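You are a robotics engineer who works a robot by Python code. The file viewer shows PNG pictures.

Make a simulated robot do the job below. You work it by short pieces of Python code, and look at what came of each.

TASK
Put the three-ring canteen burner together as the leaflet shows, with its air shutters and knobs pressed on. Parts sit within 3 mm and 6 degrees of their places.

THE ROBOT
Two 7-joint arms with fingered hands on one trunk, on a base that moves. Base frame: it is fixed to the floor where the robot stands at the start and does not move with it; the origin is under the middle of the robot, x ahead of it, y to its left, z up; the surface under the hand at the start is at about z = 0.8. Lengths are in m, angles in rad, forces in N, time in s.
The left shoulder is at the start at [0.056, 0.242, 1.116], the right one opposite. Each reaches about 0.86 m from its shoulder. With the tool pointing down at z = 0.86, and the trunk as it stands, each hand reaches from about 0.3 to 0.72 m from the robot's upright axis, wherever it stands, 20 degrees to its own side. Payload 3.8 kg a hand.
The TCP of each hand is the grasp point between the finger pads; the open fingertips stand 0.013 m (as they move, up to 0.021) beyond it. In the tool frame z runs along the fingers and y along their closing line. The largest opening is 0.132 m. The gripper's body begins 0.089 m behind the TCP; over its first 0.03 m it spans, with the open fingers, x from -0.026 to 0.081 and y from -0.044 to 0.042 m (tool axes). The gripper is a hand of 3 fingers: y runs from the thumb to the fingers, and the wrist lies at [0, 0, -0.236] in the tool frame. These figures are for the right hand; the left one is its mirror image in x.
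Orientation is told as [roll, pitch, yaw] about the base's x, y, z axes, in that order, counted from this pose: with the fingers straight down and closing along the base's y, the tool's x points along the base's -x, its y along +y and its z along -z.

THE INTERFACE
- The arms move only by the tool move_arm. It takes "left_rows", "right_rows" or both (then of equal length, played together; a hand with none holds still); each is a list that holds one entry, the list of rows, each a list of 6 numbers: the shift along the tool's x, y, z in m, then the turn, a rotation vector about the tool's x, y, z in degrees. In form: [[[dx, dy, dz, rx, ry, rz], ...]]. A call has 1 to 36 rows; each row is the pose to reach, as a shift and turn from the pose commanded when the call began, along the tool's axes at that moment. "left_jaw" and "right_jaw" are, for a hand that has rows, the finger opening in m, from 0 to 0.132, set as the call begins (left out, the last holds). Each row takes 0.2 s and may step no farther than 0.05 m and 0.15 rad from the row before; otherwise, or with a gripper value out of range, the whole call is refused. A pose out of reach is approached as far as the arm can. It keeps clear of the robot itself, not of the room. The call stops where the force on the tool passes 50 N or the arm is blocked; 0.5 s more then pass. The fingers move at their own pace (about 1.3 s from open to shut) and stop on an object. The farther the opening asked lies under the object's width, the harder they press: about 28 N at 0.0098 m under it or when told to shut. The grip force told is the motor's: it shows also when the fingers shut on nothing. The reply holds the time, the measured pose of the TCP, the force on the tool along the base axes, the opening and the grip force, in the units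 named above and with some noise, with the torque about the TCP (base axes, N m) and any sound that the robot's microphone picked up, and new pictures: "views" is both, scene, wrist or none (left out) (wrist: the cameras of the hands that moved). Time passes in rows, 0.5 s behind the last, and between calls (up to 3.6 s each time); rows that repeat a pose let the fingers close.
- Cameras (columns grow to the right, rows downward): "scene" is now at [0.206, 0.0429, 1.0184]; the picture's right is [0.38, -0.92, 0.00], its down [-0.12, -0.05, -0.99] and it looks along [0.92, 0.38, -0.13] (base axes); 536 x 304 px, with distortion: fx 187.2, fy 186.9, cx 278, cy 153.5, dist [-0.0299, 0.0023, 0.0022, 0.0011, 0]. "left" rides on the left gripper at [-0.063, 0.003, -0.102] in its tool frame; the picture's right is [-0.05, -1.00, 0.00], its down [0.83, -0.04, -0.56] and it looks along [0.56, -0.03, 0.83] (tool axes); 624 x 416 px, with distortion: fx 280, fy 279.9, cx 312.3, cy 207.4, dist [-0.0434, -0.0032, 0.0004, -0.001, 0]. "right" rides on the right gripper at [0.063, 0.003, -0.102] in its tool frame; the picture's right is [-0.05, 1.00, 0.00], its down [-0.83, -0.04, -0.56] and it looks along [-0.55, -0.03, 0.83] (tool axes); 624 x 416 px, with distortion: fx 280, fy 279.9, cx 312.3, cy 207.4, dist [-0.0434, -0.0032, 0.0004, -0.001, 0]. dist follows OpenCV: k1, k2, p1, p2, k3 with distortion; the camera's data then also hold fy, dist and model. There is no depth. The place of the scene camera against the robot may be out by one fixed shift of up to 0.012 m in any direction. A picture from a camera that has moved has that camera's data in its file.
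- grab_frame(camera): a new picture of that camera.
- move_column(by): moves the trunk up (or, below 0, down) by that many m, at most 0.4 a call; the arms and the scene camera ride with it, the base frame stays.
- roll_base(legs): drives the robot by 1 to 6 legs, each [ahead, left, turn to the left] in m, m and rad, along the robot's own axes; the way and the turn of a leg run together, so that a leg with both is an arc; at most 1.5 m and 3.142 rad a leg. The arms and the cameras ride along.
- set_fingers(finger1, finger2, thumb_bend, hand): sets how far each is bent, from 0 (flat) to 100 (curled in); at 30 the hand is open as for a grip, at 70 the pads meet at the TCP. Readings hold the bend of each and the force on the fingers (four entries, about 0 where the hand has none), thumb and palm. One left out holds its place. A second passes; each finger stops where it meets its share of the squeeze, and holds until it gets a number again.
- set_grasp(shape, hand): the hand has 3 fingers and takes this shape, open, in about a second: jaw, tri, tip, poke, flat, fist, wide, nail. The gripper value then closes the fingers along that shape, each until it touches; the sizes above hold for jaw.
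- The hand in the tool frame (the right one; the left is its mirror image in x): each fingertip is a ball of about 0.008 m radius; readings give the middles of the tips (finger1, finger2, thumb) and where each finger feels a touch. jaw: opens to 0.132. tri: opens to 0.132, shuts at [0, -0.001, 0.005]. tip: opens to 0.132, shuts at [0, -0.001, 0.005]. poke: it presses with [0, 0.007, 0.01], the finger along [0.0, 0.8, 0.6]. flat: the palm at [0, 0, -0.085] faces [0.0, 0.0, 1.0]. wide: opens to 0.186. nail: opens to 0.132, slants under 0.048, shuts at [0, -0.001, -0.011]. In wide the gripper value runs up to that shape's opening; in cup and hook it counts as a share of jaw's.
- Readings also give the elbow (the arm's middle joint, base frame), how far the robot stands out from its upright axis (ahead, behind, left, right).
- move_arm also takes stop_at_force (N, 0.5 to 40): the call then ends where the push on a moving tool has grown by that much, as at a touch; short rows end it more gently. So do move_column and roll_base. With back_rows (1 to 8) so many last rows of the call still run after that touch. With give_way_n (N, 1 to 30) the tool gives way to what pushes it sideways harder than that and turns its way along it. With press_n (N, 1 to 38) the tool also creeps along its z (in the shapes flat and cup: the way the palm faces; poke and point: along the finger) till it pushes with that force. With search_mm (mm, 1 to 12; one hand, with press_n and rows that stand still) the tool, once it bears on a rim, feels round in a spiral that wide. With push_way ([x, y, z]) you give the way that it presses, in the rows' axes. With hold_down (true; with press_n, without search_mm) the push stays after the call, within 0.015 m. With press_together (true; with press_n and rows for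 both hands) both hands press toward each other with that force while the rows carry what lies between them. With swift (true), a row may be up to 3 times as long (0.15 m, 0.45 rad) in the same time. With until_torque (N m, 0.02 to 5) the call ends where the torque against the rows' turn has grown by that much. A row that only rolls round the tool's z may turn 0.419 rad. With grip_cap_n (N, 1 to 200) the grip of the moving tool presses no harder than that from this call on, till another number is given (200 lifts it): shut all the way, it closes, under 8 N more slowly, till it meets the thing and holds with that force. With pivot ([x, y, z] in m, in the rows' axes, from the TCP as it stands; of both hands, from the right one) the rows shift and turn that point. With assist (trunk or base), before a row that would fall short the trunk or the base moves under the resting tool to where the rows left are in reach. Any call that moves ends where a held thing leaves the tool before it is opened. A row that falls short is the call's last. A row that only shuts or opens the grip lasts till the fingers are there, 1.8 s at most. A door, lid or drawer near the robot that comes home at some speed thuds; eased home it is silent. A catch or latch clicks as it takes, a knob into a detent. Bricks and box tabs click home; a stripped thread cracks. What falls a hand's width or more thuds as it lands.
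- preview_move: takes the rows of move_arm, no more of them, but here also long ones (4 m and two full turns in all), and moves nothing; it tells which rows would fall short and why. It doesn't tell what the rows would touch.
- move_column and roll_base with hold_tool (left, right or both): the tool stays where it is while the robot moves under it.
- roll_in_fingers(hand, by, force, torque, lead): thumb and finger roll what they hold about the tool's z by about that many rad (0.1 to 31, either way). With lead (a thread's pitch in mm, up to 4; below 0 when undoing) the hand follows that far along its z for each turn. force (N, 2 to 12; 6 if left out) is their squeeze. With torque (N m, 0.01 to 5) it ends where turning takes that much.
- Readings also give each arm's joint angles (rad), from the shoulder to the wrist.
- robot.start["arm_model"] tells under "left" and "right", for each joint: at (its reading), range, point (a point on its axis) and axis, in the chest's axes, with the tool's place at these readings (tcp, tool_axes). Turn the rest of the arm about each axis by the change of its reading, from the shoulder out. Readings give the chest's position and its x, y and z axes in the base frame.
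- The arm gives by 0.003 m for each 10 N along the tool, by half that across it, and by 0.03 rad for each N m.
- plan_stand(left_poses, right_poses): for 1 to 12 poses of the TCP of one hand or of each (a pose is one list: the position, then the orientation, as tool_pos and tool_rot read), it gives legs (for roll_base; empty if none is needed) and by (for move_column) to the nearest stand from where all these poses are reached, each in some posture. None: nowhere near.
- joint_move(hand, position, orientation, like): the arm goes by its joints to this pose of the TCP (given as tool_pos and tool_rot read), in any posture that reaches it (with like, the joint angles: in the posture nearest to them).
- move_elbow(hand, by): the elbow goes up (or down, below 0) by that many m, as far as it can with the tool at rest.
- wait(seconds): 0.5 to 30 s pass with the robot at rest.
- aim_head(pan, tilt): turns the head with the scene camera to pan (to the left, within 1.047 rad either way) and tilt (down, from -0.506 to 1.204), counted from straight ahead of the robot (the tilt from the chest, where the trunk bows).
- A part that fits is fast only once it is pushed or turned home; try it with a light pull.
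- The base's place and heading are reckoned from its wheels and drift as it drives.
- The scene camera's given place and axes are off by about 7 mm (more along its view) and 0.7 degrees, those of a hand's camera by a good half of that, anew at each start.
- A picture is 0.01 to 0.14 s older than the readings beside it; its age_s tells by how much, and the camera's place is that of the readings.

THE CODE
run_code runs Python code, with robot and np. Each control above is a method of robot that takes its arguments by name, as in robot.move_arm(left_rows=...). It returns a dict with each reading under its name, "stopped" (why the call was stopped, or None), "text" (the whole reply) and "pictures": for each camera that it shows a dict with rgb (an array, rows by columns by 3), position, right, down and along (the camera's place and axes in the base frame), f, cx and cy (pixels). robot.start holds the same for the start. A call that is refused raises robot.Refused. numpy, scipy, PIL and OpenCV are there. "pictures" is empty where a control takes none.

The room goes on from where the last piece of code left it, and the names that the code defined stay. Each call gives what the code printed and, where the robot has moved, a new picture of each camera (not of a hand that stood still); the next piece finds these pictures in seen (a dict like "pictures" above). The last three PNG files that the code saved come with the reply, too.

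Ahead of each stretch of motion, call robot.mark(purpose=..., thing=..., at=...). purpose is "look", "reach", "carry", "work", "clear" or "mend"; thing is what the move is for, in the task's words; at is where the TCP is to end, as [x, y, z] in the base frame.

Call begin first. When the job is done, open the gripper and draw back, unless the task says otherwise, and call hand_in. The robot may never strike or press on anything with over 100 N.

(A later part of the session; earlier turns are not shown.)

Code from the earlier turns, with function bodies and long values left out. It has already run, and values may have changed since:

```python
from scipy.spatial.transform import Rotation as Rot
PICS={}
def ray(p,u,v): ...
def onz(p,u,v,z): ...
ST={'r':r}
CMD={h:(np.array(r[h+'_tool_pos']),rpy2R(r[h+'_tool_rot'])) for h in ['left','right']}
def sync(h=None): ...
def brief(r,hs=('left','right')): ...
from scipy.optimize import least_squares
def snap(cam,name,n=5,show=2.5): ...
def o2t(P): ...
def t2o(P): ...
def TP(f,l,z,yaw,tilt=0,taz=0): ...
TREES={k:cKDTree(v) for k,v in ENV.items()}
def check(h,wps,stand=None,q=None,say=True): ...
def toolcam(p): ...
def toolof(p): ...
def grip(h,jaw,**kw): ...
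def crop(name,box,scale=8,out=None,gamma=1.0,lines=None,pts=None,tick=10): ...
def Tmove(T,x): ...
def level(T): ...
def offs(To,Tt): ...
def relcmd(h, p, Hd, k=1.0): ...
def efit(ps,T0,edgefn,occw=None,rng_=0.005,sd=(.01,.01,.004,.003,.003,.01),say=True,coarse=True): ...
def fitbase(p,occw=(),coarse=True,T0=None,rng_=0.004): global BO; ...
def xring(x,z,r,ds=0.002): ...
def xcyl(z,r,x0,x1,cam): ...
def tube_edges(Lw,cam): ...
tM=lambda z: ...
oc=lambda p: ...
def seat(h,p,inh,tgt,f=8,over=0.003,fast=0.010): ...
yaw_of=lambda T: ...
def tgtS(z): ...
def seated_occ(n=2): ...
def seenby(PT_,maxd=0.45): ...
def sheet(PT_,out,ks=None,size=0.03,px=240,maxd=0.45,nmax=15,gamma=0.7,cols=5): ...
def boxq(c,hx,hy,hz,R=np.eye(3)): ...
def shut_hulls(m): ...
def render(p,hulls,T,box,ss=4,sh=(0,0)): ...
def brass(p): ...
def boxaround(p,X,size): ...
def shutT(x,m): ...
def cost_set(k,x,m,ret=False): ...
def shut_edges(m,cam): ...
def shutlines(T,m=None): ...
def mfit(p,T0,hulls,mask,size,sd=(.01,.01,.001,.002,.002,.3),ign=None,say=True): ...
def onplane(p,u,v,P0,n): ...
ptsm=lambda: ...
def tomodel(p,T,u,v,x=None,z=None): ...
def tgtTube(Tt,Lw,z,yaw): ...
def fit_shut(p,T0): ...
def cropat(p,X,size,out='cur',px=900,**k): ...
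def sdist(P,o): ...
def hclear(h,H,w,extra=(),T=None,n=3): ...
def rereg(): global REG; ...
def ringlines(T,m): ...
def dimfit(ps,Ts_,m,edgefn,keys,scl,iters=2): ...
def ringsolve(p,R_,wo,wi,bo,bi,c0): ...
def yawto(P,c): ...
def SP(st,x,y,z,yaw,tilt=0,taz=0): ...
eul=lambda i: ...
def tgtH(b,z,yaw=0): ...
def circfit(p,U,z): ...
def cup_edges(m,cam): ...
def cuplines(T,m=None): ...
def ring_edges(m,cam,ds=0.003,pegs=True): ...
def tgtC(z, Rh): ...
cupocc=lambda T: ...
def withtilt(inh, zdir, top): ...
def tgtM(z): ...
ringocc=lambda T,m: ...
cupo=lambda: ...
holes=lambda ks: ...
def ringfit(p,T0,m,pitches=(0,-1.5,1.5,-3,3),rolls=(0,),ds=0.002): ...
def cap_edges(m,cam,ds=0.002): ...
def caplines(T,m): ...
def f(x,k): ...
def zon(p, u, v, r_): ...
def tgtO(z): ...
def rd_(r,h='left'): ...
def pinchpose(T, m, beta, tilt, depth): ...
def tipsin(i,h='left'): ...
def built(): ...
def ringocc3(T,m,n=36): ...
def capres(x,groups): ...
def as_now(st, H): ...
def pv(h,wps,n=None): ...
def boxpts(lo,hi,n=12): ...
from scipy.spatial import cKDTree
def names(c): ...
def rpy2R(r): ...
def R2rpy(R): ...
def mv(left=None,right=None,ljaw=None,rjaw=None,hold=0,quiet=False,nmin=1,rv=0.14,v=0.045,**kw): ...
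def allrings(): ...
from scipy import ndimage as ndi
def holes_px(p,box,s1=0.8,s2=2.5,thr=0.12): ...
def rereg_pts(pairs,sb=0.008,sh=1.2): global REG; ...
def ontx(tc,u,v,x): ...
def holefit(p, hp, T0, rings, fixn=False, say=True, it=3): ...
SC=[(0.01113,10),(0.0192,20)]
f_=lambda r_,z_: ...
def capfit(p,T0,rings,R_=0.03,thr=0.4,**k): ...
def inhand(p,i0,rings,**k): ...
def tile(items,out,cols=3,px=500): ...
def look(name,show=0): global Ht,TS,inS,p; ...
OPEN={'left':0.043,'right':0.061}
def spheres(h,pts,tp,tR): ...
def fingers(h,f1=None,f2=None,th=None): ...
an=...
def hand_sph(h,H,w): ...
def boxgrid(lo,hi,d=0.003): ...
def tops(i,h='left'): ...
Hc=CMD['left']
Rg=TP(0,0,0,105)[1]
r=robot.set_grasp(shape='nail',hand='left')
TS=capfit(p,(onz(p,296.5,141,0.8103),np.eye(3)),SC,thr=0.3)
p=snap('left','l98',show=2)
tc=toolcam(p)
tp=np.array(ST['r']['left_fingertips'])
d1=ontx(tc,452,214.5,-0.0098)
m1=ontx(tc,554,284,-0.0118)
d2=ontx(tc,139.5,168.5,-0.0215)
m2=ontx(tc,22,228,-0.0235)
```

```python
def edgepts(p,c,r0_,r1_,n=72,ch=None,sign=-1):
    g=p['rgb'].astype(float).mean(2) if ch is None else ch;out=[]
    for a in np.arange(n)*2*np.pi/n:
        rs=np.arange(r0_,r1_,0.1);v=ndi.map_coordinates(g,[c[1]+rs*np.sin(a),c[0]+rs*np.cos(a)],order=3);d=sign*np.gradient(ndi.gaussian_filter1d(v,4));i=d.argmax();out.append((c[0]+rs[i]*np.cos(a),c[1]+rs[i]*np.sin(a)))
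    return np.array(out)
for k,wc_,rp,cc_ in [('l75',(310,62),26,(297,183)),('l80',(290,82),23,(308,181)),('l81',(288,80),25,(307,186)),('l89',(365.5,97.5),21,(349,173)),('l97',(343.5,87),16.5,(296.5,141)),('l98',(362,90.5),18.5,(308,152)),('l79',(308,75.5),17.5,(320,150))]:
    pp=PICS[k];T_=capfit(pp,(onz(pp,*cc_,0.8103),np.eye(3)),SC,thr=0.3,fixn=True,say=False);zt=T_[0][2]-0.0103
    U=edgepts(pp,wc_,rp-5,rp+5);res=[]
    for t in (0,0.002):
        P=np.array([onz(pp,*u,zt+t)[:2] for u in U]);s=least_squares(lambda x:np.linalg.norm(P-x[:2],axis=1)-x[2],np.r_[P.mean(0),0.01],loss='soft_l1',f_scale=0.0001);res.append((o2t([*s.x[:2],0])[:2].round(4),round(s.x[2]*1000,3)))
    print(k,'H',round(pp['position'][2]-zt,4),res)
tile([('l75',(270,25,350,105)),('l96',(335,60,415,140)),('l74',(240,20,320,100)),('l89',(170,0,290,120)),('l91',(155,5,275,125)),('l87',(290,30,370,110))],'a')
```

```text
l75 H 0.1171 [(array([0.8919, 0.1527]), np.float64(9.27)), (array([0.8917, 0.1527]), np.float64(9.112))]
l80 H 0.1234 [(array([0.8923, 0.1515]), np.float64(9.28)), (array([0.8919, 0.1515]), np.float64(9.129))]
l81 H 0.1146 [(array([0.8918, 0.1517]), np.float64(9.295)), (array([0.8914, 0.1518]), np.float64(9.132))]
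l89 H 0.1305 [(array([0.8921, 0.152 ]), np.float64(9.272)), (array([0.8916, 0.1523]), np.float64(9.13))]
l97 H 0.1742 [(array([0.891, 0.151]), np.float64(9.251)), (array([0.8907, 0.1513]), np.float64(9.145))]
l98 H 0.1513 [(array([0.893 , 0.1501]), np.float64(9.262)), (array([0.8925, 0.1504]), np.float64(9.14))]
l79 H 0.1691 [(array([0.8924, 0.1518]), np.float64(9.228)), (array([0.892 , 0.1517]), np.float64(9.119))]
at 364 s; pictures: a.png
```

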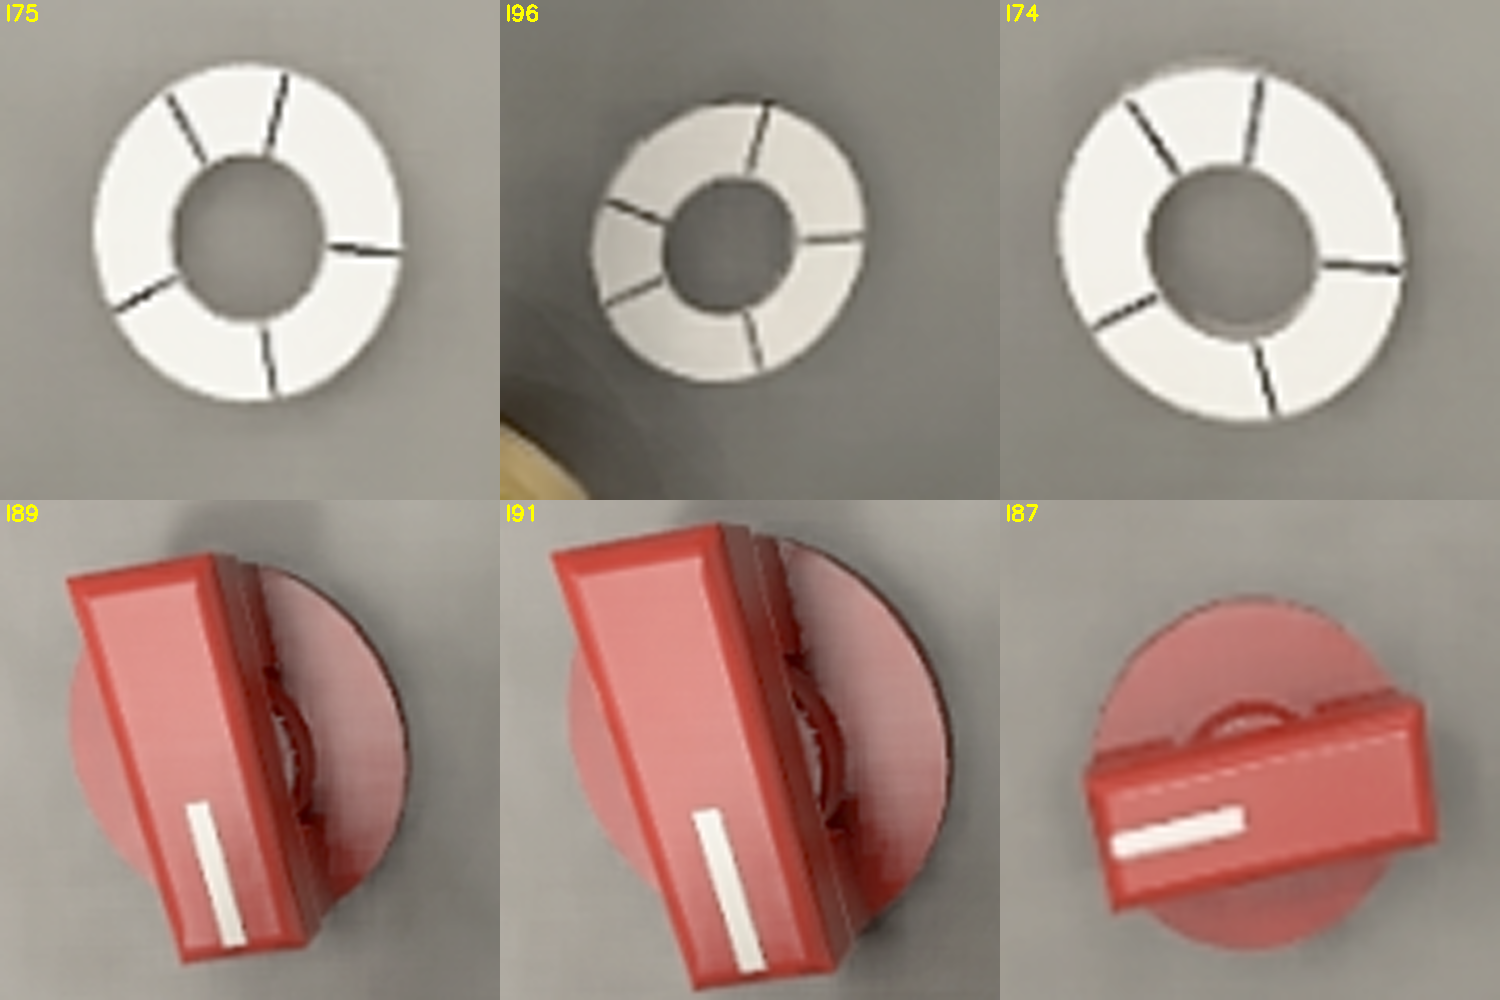

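```python
capO=TS[0].copy();TREES['rack']=cKDTree(boxgrid([0.68,0.02,0.801],[0.795,0.205,0.85],0.01))
mv(left=[(np.r_[capO[:2],0.876]+Rg[:,0]*-0.004,Rg,0.03)],quiet=True)
r=robot.set_grasp(shape='wide',hand='left');ST['r']=r;brief(r,['left'])
OPEN['left']=0.056
Hv=(np.r_[capO[:2],0.8225]+Rg[:,1]*0.003,Rg)
check('left',[(Hv[0]-[0,0,0.008],Rg)])
mv(left=[(CMD['left'][0]-[0,0,0.002],Rg,0.0004),(Hv[0]+[0,0,0.02],Rg,0.015),(Hv[0],Rg,0.01)],ljaw=0.054,grip_cap_n=14)
p=snap('left','l99',show=2);Ht=toolof(p);TS=capfit(p,(capO,np.eye(3)),SC,thr=0.3);print(o2t(TS[0]).round(4),TS[1][:,2].round(4))
inS=(Ht[1].T@(TS[0]-Ht[0]),Ht[1].T@TS[1]);print('in hand',inS[0].round(5),inS[1][:,2].round(4),tipsin(inS),'cmd-tool',(CMD['left'][0]-Ht[0]).round(4));print(ST['r']['left_fingertips'])
```

```text
t 365.3 stopped: None | base [0.2318, -0.1792, -0.687] chest [0.2139, -0.1669, 1.1832]
left pos [0.8236, 0.2929, 0.8767] rot [-1.00e-01  2.00e-01  1.16e+02] F [0.4, -0.7, 0.0] M [0.0, 0.01, 0.0] w 0.1823 g 0.0 q [0.311, 2.019, -1.272, 1.332, -0.609, 0.829, 0.244] elb [0.5948, 0.2263, 1.2959]
left err max 0.0000/0.000 end 0.0000 q [ 0.3   1.87 -1.28  1.27 -0.67  0.76  0.29] elbowT [0.65  0.099 1.251] {'mleaf': (0.026, 'cam'), 'labelbox': (0.013, 'f+2'), 'knobA': (0.011, 'f-0'), 'rack': (0.015, 'f-1'), 'backwall': (0.1, 'th2')}
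t 370.2 stopped: None | base [0.2318, -0.1792, -0.687] chest [0.2139, -0.1669, 1.1832]
left pos [0.8221, 0.288, 0.8217] rot [-1.00e-01  2.00e-01  1.16e+02] F [0.5, 0.6, 0.4] M [0.01, -0.01, 0.0] w 0.0543 g 0.0 q [0.293, 1.894, -1.269, 1.279, -0.661, 0.761, 0.274] elb [0.6052, 0.2336, 1.2573]
  >> left joints allow a turn about the tool's z of: [3.316, -2.618]
  T [0.8713 0.1122 0.8217] err [ 0.0001  0.0008 -0.0008] elbowT [0.648 0.102 1.257] ff [0.1, 0.0, 0.0, 0.1, 0.1, 0.0]
holefit n 29 of 32 rms px 0.261
[0.8763 0.1131 0.8095] [3.0e-04 2.5e-03 1.0e+00]
in hand [-0.      -0.00395  0.01259] [ 4.0e-04 -4.7e-03 -1.0e+00] [[0.0412, 0.0072], [0.0415, 0.0073], [0.032, 0.0091]] cmd-tool [-0.0012 -0.001   0.0004]
[[-0.0122, 0.0354, 0.0052], [0.0119, 0.0358, 0.0051], [0.0001, -0.036, 0.0036]]
at 370 s; pictures: scene, left, l99.png
```

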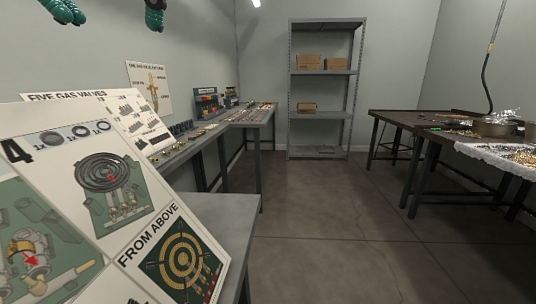

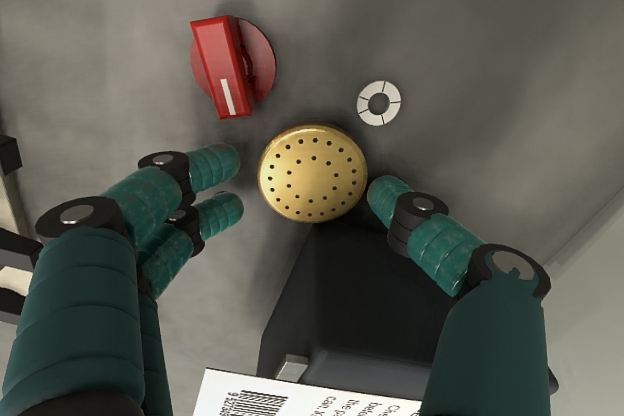

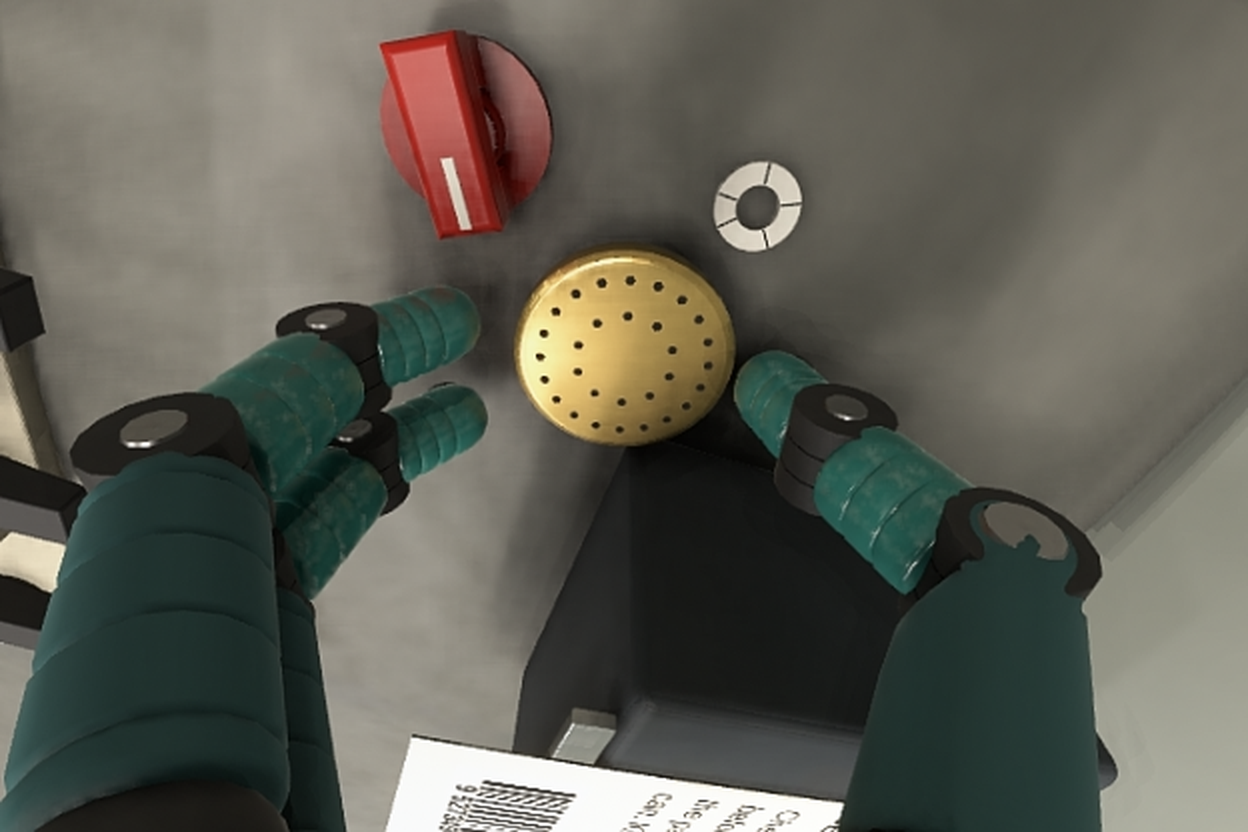

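```python
Hc=CMD['left'];off=Hc[0]-Ht[0];Rv=Rg@Rot.from_euler('x',0.15,degrees=True).as_matrix()
tgt=np.r_[(TS[0]-Rg@[0,-0.0018,0])[:2]+0.5*off[:2],TS[0][2]+0.0040-0.004]
mv(left=[(tgt+[0,0,0.010],Rv,0.003),(tgt,Rv,0.004)])
r=robot.move_arm(left_rows=[[[0.]*6]*4],left_jaw=0.0,grip_cap_n=14);ST['r']=r;brief(r,['left']);print(r['left_finger forces'],r['left_fingertips'])
def capfit2(p,T0):
    best=None
    for thr in (0.3,0.4,0.5):
        try:T_=capfit(p,T0,SC,thr=thr,say=False)
        except Exception: continue
        hp=capfit.hp;D=np.array([ray(p,*h) for h in hp]);P=p['position']+D*(((T_[0]-p['position'])@T_[1][:,2])/(D@T_[1][:,2]))[:,None];r_=np.linalg.norm(P-T_[0],axis=1)
        n_=(np.abs(r_[:,None]-[0.01113,0.0192]).min(1)<0.00008).sum()
        if best is None or n_>best[0]:best=(n_,T_)
    print('good holes',best[0]);return best[1]
def look(name,show=0):
    global p,Ht,TS,inS
    p=snap('left',name,n=3,show=show);Ht=toolof(p);TS=capfit2(p,(Ht[0]+Ht[1]@inS[0],Ht[1]@inS[1]));print(o2t(TS[0]).round(4),TS[1][:,2].round(4))
    inS=(Ht[1].T@(TS[0]-Ht[0]),Ht[1].T@TS[1]);print('in hand',inS[0].round(5),inS[1][:,2].round(4),'tops',tops(inS),'cmd-tool',(CMD['left'][0]-Ht[0]).round(4))
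inS=(np.array([0,-0.002,0.004]),inS[1]);look('l100',2)
```

```text
t 371.4 stopped: None | base [0.2318, -0.1792, -0.687] chest [0.2131, -0.1688, 1.1822]
left pos [0.8248, 0.291, 0.8141] rot [0.000e+00 1.000e-01 1.161e+02] F [0.0, -1.1, 6.9] M [-0.11, 0.24, 0.0] w 0.0547 g 0.2 q [0.291, 1.861, -1.267, 1.237, -0.663, 0.77, 0.265] elb [0.6063, 0.2316, 1.2467]
  >> left_touch: [[-0.0119, 0.0352, 0.0138], [0.0114, 0.0348, 0.0144], -]
  >> left joints allow a turn about the tool's z of: [3.316, -2.618]
  T [0.8745 0.1146 0.8141] err [0.0002 0.0024 0.0046] elbowT [0.649 0.1   1.247] ff [4.8, 2.5, 0.0, 0.0, 0.0, 0.0]
t 372.9 stopped: None | base [0.2318, -0.1792, -0.687] chest [0.213, -0.1689, 1.1821]
left pos [0.8246, 0.2909, 0.8141] rot [0.000e+00 1.000e-01 1.162e+02] F [-0.8, -0.9, 7.3] M [-0.07, 0.14, 0.0] w 0.0459 g 14.0 q [0.291, 1.859, -1.265, 1.234, -0.663, 0.775, 0.265] elb [0.6087, 0.2304, 1.2456]
  >> left_mean force: [-1.43, -0.78, 7.79]
  >> left_touch: [[-0.0118, 0.029, 0.0131], [0.0108, 0.0291, 0.013], [0.0, -0.0309, 0.0099]]
  >> right_mean force: [-0.17, -0.14, -0.05]
  >> left joints allow a turn about the tool's z of: [3.316, -2.618]
[4.6, 2.8, 0.1, 0.0, 2.8, 0.0] [[-0.0122, 0.0304, 0.0049], [0.0114, 0.0312, 0.0044], [0.0001, -0.0314, 0.0041]]
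good holes 27
[0.8747 0.1127 0.8105] [-0.0014  0.0017  1.    ]
in hand [ 0.0017  -0.00033  0.00386] [-0.0011  0.001  -1.    ] tops [0.00391, 0.00389, 0.00383] cmd-tool [ 0.0003 -0.002  -0.0049]
at 373 s; pictures: scene, left, l100.png
```

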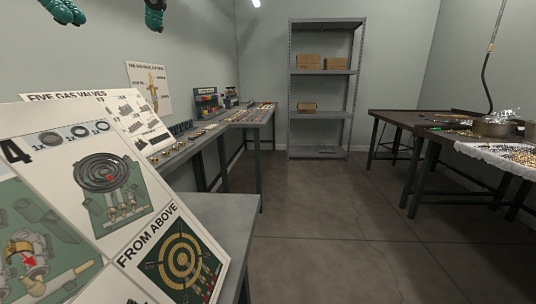

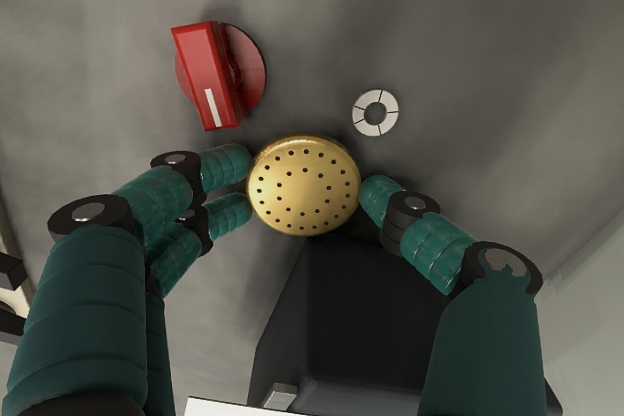

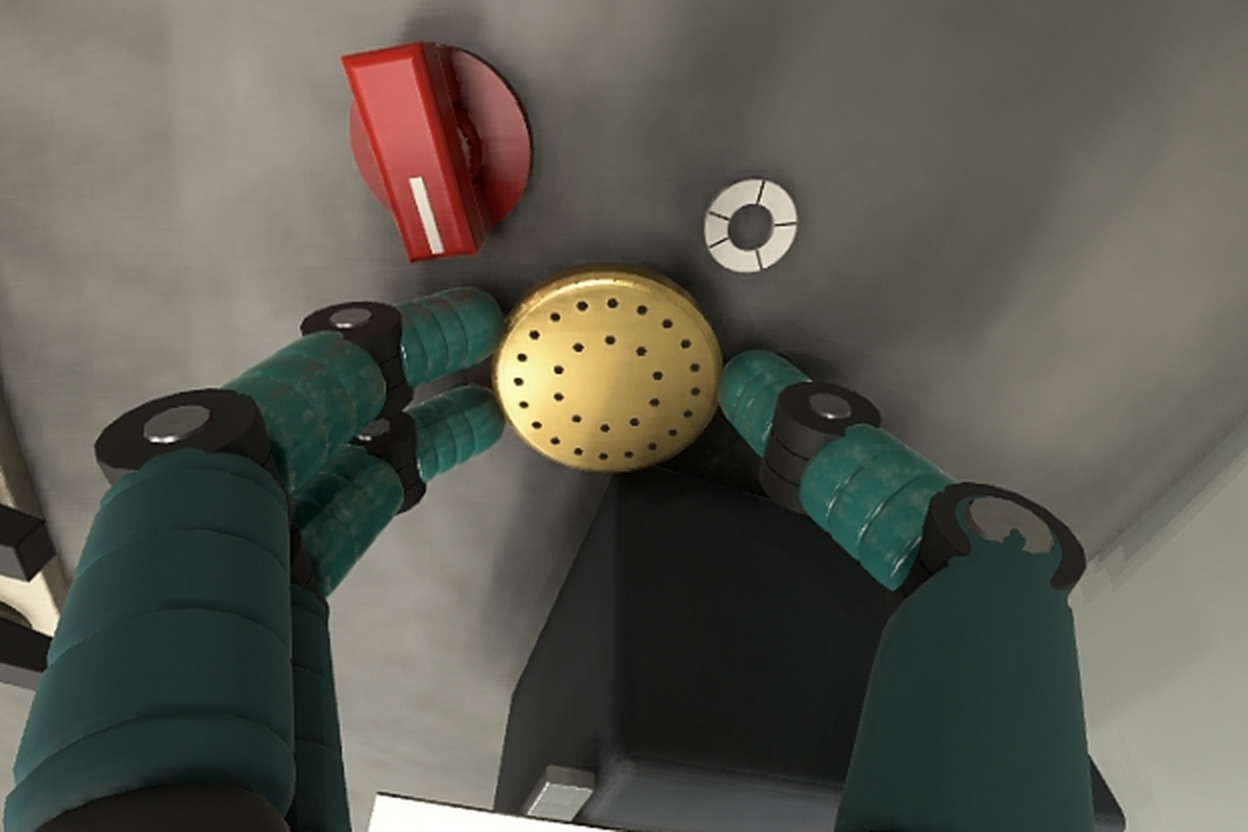

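```python
Hc=CMD['left']
mv(left=[(Hc[0]+[0,0,-0.003],Hc[1]@Rot.from_euler('x',0.2,degrees=True).as_matrix(),0.003)],hold=3)
print(ST['r']['left_fingertips'],ST['r']['left_bend'])
look('l101')
```

```text
t 373.9 stopped: None | base [0.2318, -0.1792, -0.687] chest [0.2126, -0.1692, 1.1821]
left pos [0.8244, 0.2907, 0.8138] rot [ -0.3  -0.2 116.3] F [-1.7, -1.1, 13.5] M [-0.17, 0.32, 0.04] w 0.0438 g 14.6 q [0.295, 1.861, -1.265, 1.241, -0.679, 0.768, 0.279] elb [0.6106, 0.2336, 1.2445]
  >> left_mean force: [-2.8, -1.19, 13.33]
  >> left_touch: [[-0.0093, 0.0261, 0.0097], [0.0109, 0.0261, 0.0095], [-0.0004, -0.0238, 0.0053]]
  >> right_mean force: [0.1, -0.1, 0.44]
  >> left joints allow a turn about the tool's z of: [3.316, -2.618]
  T [0.8741 0.1144 0.8138] err [-0.0002  0.0021  0.0073] elbowT [0.653 0.101 1.244] ff [12.3, 11.8, 0.0, 0.0, 11.5, 0.0]
[[-0.0121, 0.0291, 0.0053], [0.012, 0.029, 0.0041], [-0.0007, -0.0298, 0.0031]] [58.0, 57.0, 57.0]
good holes 28
[0.8748 0.1128 0.81  ] [2.e-03 6.e-04 1.e+00]
in hand [0.00169 0.00023 0.0035 ] [-0.0056 -0.0043 -1.    ] tops [0.00345, 0.00332, 0.00365] cmd-tool [-0.0003 -0.0022 -0.0069]
at 374 s; pictures: scene
```

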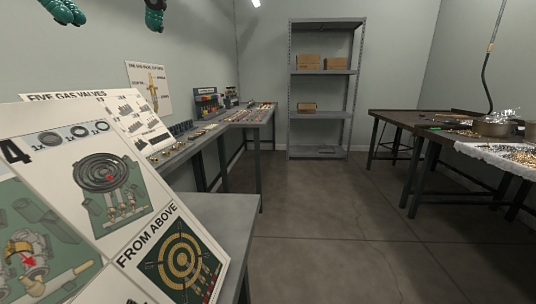

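```python
U=edgepts(p,(375,113.5),18,29);P=np.array([onz(p,*u,TS[0][2]-0.0085)[:2] for u in U]);s=least_squares(lambda x:np.linalg.norm(P-x[:2],axis=1)-x[2],np.r_[P.mean(0),0.01],loss='soft_l1',f_scale=0.0001)
wash=np.r_[s.x[:2],0];print(o2t(wash),s.x[2])
Rw=TP(0,0,0,138)[1]@Rot.from_euler('x',0.2,degrees=True).as_matrix();Hc=CMD['left'];z0=Ht[0][2]
xy=(wash-Rw@[inS[0][0],inS[0][1],0])[:2]
wps=[(np.r_[Ht[0][:2],z0+0.0055],Rg,0.006),(np.r_[xy,z0+0.005],Rw,0.009),(np.r_[xy,z0-0.002],Rw,0.004)]
OPEN['left']=0.043;check('left',wps)
mv(left=wps,rv=0.14)
print(ST['r']['left_fingertips'],ST['r']['left_bend'])
look('l102',2)
```

```text
[0.89308442 0.15211435 0.        ] 0.009160486746595534
left err max 0.0000/0.000 end 0.0000 q [ 0.29  1.78 -1.31  1.01 -0.55  0.87  0.68] elbowT [0.654 0.098 1.221] {'mleaf': (0.011, 'cam'), 'labelbox': (0.012, 'f+2'), 'knobA': (0.002, 'f-0'), 'rack': (0.023, 'f-1'), 'backwall': (0.097, 'th2')}
t 376.8 stopped: None | base [0.2318, -0.1792, -0.687] chest [0.2127, -0.1693, 1.1822]
left pos [0.8374, 0.3343, 0.8194] rot [ -0.9   0.6 149.3] F [-1.2, -3.1, 11.5] M [0.13, -0.13, 0.0] w 0.0332 g 13.8 q [0.272, 1.805, -1.293, 1.037, -0.55, 0.85, 0.681] elb [0.6096, 0.2348, 1.2299]
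  >> left_touch: [[-0.0095, 0.0193, 0.007], [0.0092, 0.02, 0.0074], [0.0002, -0.0258, 0.0117]]
  >> left joints allow a turn about the tool's z of: [3.665, -2.269]
  T [0.8955 0.1545 0.8194] err [0.0032 0.0018 0.0079] elbowT [0.652 0.102 1.23 ] ff [7.1, 7.9, 0.1, 0.0, 16.8, 0.1]
[[-0.0126, 0.0246, 0.0043], [0.0121, 0.0252, 0.0052], [-0.0003, -0.0239, 0.0032]] [60.0, 60.0, 60.0]
good holes 27
[0.8983 0.1548 0.8117] [0.047  0.0802 0.9957]
in hand [ 0.00213 -0.00349  0.00827] [ 0.0077 -0.1101 -0.9939] tops [0.00504, 0.00517, 0.01051] cmd-tool [-0.0022 -0.0006 -0.0084]
at 377 s; pictures: scene, left, l102.png
```

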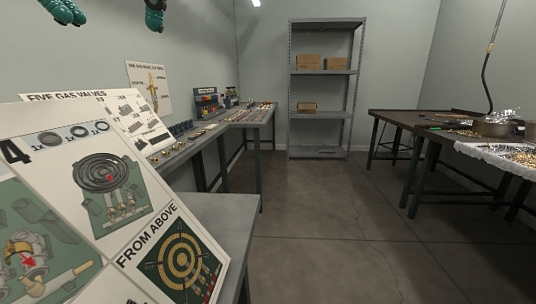

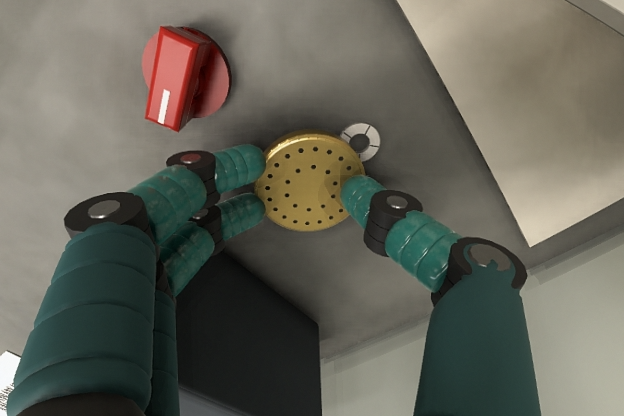

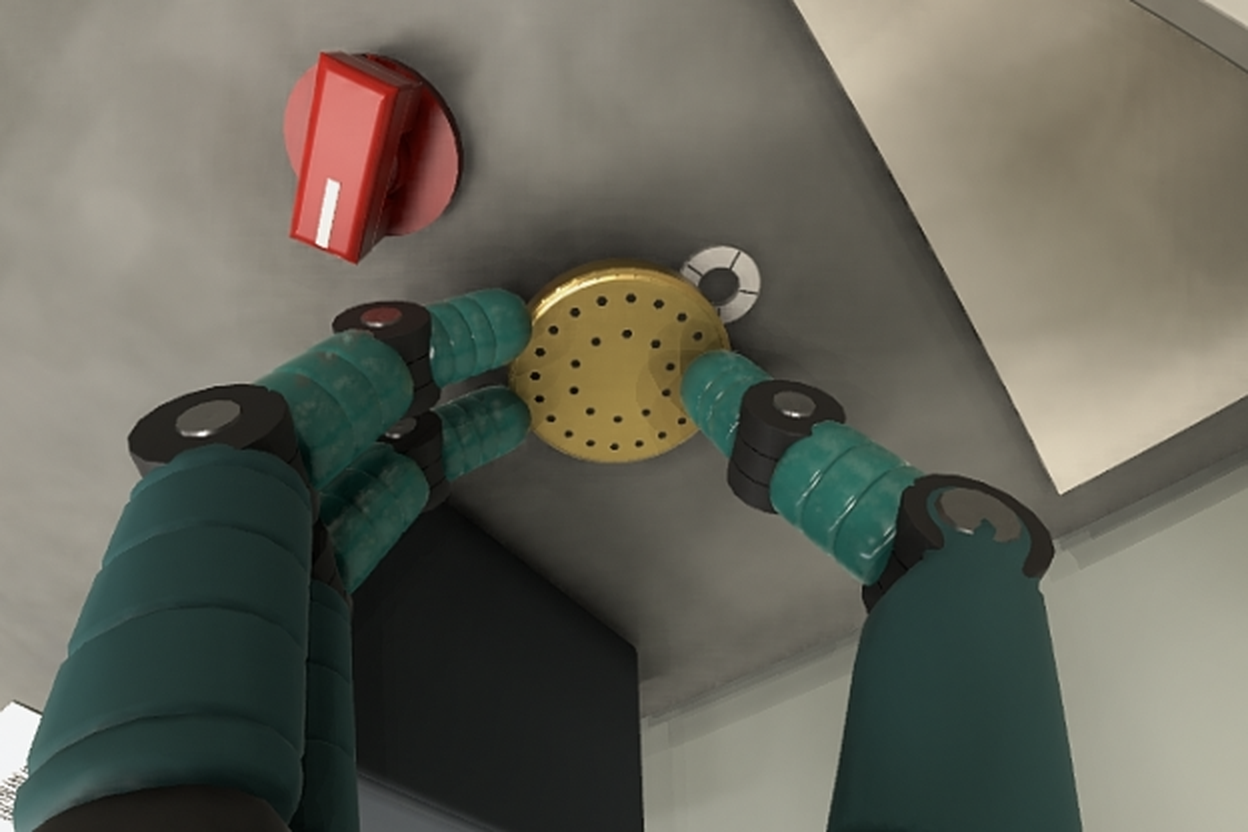

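```python
crop(p,(325,110,400,180),10,'a')
U=edgepts(p,(360.5,142),15,25);P=np.array([onz(p,*u,0.802)[:2] for u in U]);s=least_squares(lambda x:np.linalg.norm(P-x[:2],axis=1)-0.00915,P.mean(0),loss='cauchy',f_scale=0.0001)
wash2=np.r_[s.x,0];print(o2t(wash2),np.linalg.norm(wash2-wash),np.linalg.norm(wash2[:2]-TS[0][:2]))
for nm,uv,z in [('knob fin mark end',(162,123),0.8225),('knob fin far end',(178,32),0.8225),('box corner',(221,250),0.801),('box back',(319,324),0.801),('foot corner',(529,247),0.803),('foot',(397,0),0.803)]:
    print(nm,o2t(onz(p,*uv,z)).round(4))
```

```text
[0.89816914 0.18270553 0.        ] 0.031010882002767557 0.02788819092559057
knob fin mark end [0.8392 0.1356 0.8225]
knob fin far end [0.8257 0.1626 0.8225]
box corner [0.9022 0.0858 0.801 ]
box back [0.996  0.0837 0.801 ]
foot corner [1.0155 0.2267 0.803 ]
foot [0.8625 0.2223 0.803 ]
at 377 s; pictures: a.png
```

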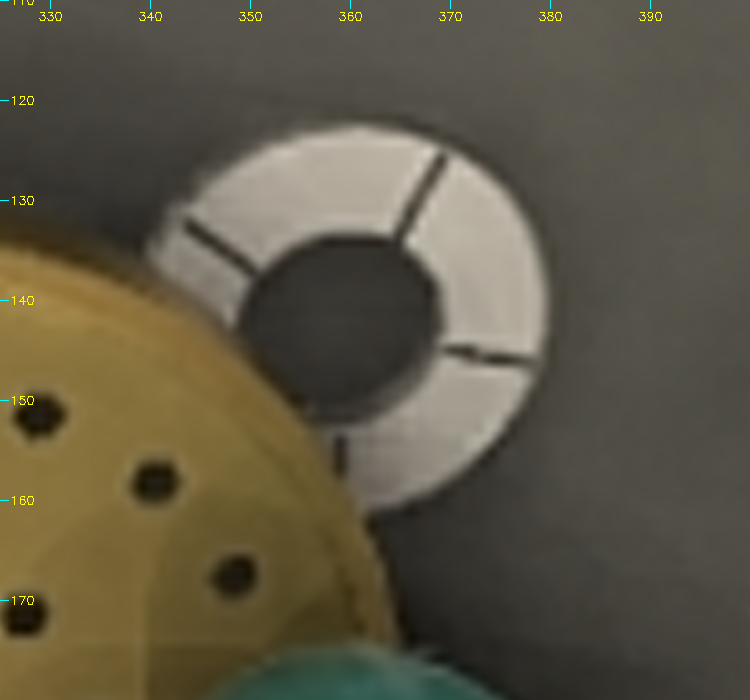

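```python
sync();Hc=CMD['left'];Rw=TP(0,0,0,140)[1]
wps=[(Hc[0]+[0,0,0.004],Hc[1],0.003),(Hc[0]+[0,0,0.02],Hc[1],0.02),(t2o([0.893,0.148,0.875]),Rw,0.03)]
OPEN['left']=0.06;check('left',wps)
mv(left=wps,ljaw=0.058)
r=robot.set_grasp(shape='nail',hand='left');ST['r']=r
grip('left',0.026)
fingers('left',None,None,46)
p=snap('left','l103',show=2)
```

```text
left err max 0.0000/0.000 end 0.0000 q [ 0.29  1.93 -1.28  1.1  -0.54  0.94  0.73] elbowT [0.643 0.097 1.267] {'mleaf': (0.015, 'cam'), 'labelbox': (0.013, 'f+0'), 'knobA': (0.012, 'f-0'), 'rack': (0.048, 'f-1'), 'backwall': (0.092, 'th2')}
t 378.3 stopped: None | base [0.2319, -0.1792, -0.687] chest [0.2128, -0.167, 1.1832]
left pos [0.8344, 0.3264, 0.8708] rot [  0.4  -0.4 151.5] F [-0.5, 0.0, -0.6] M [0.03, -0.04, 0.0] w 0.0575 g 0.1 q [0.286, 1.923, -1.271, 1.117, -0.552, 0.93, 0.745] elb [0.6021, 0.2292, 1.2659]
  >> left joints allow a turn about the tool's z of: [3.665, -2.269]
  T [0.891  0.1474 0.8708] err [-0.0019 -0.001  -0.0042] elbowT [0.644 0.098 1.266] ff [0.0, 0.1, 0.1, 0.1, 0.1, 0.0]
t 381.7 stopped: None | base [0.2319, -0.1792, -0.687] chest [0.2129, -0.167, 1.1832]
left pos [0.8344, 0.3268, 0.8703] rot [  0.4  -0.4 151.5] F [-0.5, 0.2, -0.1] M [0.02, -0.02, -0.03] w 0.0269 g 0.1 q [0.286, 1.923, -1.272, 1.115, -0.552, 0.93, 0.744] elb [0.6021, 0.2292, 1.2659]
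  >> left_mean force: [0.19, 0.0, 0.09]
  >> right_mean force: [-0.07, 0.0, 0.02]
  >> left joints allow a turn about the tool's z of: [3.665, -2.269]
  tips [[-0.0121, 0.02, -0.011], [0.0122, 0.02, -0.0105], [0.0001, -0.0236, -0.0127]] ff [0.1, 0.0, 0.0, 0.1, 0.0, 0.0] bend [68.0, 68.0, 50.0]
t 382.9 stopped: None | base [0.2319, -0.1792, -0.687] chest [0.2129, -0.167, 1.1832]
left pos [0.8345, 0.3259, 0.8697] rot [  0.4  -0.4 151.5] F [1.2, 0.6, 0.4] M [-0.03, -0.01, 0.02] w 0.0432 g 0.0 q [0.286, 1.923, -1.272, 1.115, -0.552, 0.93, 0.744] elb [0.6021, 0.2292, 1.2659]
  >> left_mean force: [-0.11, -0.11, -0.03]
  >> right_mean force: [0.06, -0.07, -0.18]
  tips [[-0.012, 0.0207, -0.0104], [0.0117, 0.0211, -0.0102], [-0.0001, -0.0354, -0.0024]] ff [0.1, 0.1, 0.0, 0.0, 0.1, 0.0] bend [68.0, 68.0, 42.0]
at 383 s; pictures: scene, left, l103.png
```

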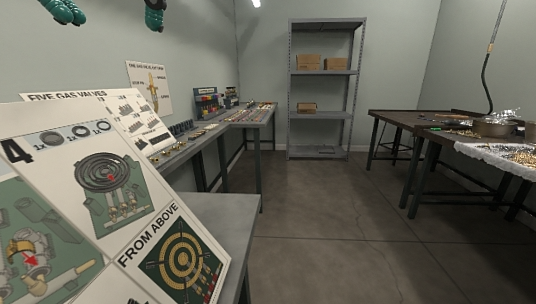

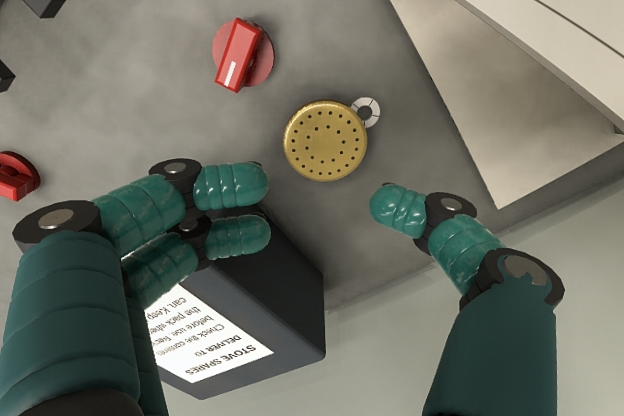

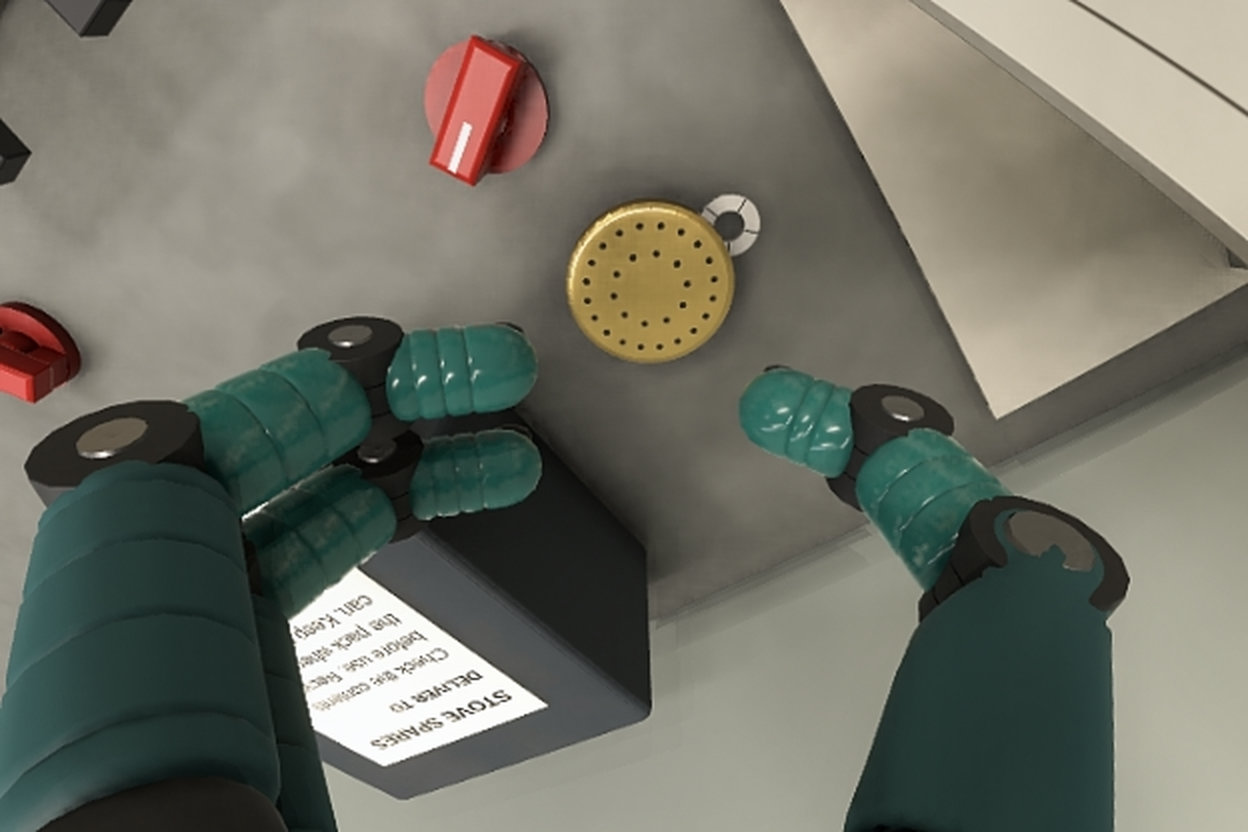

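```python
def links(p,th,fi):
    tc=toolcam(p);tp=np.array(p['read']['left_fingertips'])
    d1=ontx(tc,*th[0],-0.0098);m1=ontx(tc,*th[1],-0.0118);d2=ontx(tc,*fi[0],-0.0215);m2=ontx(tc,*fi[1],-0.0235)
    print('thumb',m1[1:].round(4),d1[1:].round(4),tp[2][1:],an(np.array([0,-0.033,-0.098]),m1,1)[0],an(m1,d1,1),an(d1,tp[2],1));print('finger',m2[1:].round(4),d2[1:].round(4),tp[0][1:],an(np.array([0,0.033,-0.098]),m2,-1)[0],an(m2,d2,-1),an(d2,tp[0],-1))
links(p,((451,204),(525.5,269.5)),((174.5,167.5),(55.5,218.5)))
links(PICS['l89'],((471,206),(535,274)),((202.5,158.5),(116,207.5)))
links(PICS['l91'],((431,201.5),(510,264)),((211.5,157.5),(128,206)))
g_=robot.grab_frame(camera='left');print(np.abs(g_['pictures']['left']['rgb'].astype(float)-p['rgb']).mean())
```

```text
thumb [-0.0586 -0.0513] [-0.0531 -0.0179] [-0.0354 -0.0024] -28.7 (np.float64(9.3), np.float64(33.8)) (np.float64(48.7), np.float64(23.5))
finger [ 0.0528 -0.0534] [ 0.0393 -0.0232] [ 0.0207 -0.0104] -24.0 (np.float64(24.1), np.float64(33.1)) (np.float64(55.4), np.float64(22.6))
thumb [-0.0602 -0.0528] [-0.0603 -0.0186] [-0.0633  0.0052] -31.1 (np.float64(-0.1), np.float64(34.2)) (np.float64(-7.3), np.float64(24.0))
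finger [ 0.0422 -0.0483] [ 0.0331 -0.0159] [0.0201 0.005 ] -10.5 (np.float64(15.8), np.float64(33.6)) (np.float64(31.9), np.float64(24.6))
thumb [-0.0553 -0.0494] [-0.0461 -0.0169] [-0.0423  0.0054] -24.7 (np.float64(15.9), np.float64(33.8)) (np.float64(9.6), np.float64(22.6))
finger [ 0.0399 -0.0475] [ 0.0305 -0.0148] [0.017  0.0057] -7.8 (np.float64(16.0), np.float64(34.0)) (np.float64(33.3), np.float64(24.6))
3.559727615466798
at 383 s; pictures: none, as the robot has not moved
```

```python
fingers('left',43,43,59)
p=snap('left','l104',show=2)
```

```text
t 384.2 stopped: None | base [0.2319, -0.1792, -0.687] chest [0.2129, -0.167, 1.1832]
left pos [0.8345, 0.3259, 0.8698] rot [  0.4  -0.4 151.5] F [-0.5, 0.5, -0.6] M [-0.01, 0.01, 0.0] w 0.0346 g 0.0 q [0.286, 1.923, -1.272, 1.115, -0.552, 0.93, 0.744] elb [0.6021, 0.2292, 1.2659]
  >> left_mean force: [-0.1, 0.34, -0.12]
  >> right_mean force: [0.06, 0.15, 0.1]
  tips [[-0.0125, 0.0326, -0.0027], [0.0124, 0.0322, -0.0039], [-0.0002, -0.0159, -0.0067]] ff [0.0, 0.0, 0.0, 0.0, 0.0, 0.0] bend [57.0, 57.0, 60.0]
at 384 s; pictures: scene, left, l104.png
```

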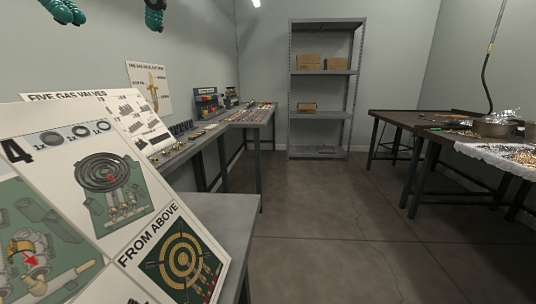

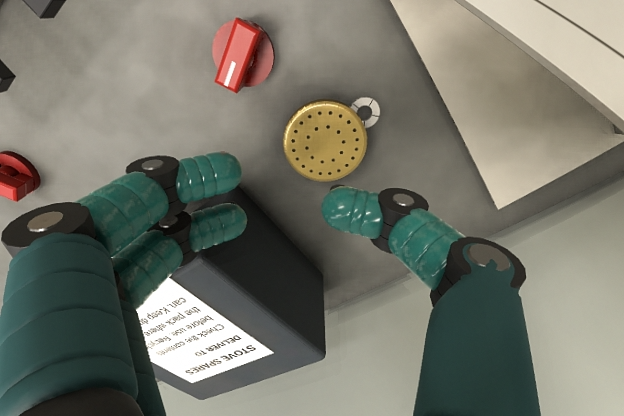

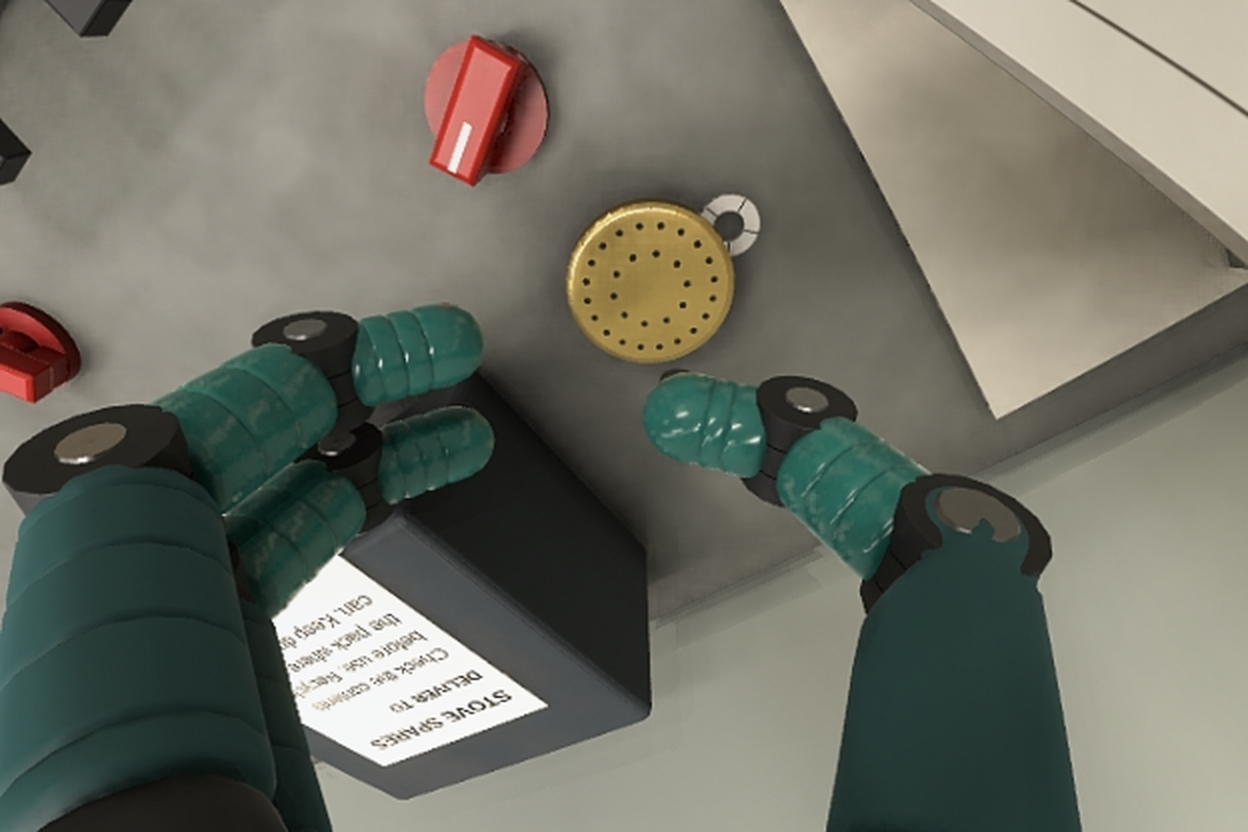

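```python
links(p,((403,199.5),(489,254)),((152.5,164),(45,221.5)))
fingers('left',43,43)
p=snap('left','l105',show=2)
```

```text
thumb [-0.0514 -0.0458] [-0.0359 -0.0165] [-0.0159 -0.0067] -19.4 (np.float64(27.8), np.float64(33.2)) (np.float64(64.0), np.float64(22.3))
finger [ 0.0543 -0.0546] [ 0.0469 -0.0215] [ 0.0326 -0.0027] -26.1 (np.float64(12.6), np.float64(33.9)) (np.float64(37.3), np.float64(23.6))
t 385.5 stopped: None | base [0.2319, -0.1792, -0.687] chest [0.2129, -0.167, 1.1832]
left pos [0.8345, 0.3259, 0.8697] rot [  0.4  -0.4 151.5] F [0.5, -0.2, 0.8] M [-0.01, -0.03, -0.01] w 0.0553 g 0.0 q [0.286, 1.923, -1.272, 1.115, -0.552, 0.93, 0.744] elb [0.6021, 0.2292, 1.2659]
  >> left_mean force: [0.12, 0.12, 0.07]
  >> right_mean force: [0.01, -0.05, -0.23]
  tips [[-0.0124, 0.0448, 0.0029], [0.0121, 0.044, 0.0038], [-0.0004, -0.0251, 0.001]] ff [0.1, 0.0, 0.0, 0.0, 0.0, 0.0] bend [48.0, 48.0, 59.0]
at 385 s; pictures: scene, left, l105.png
```

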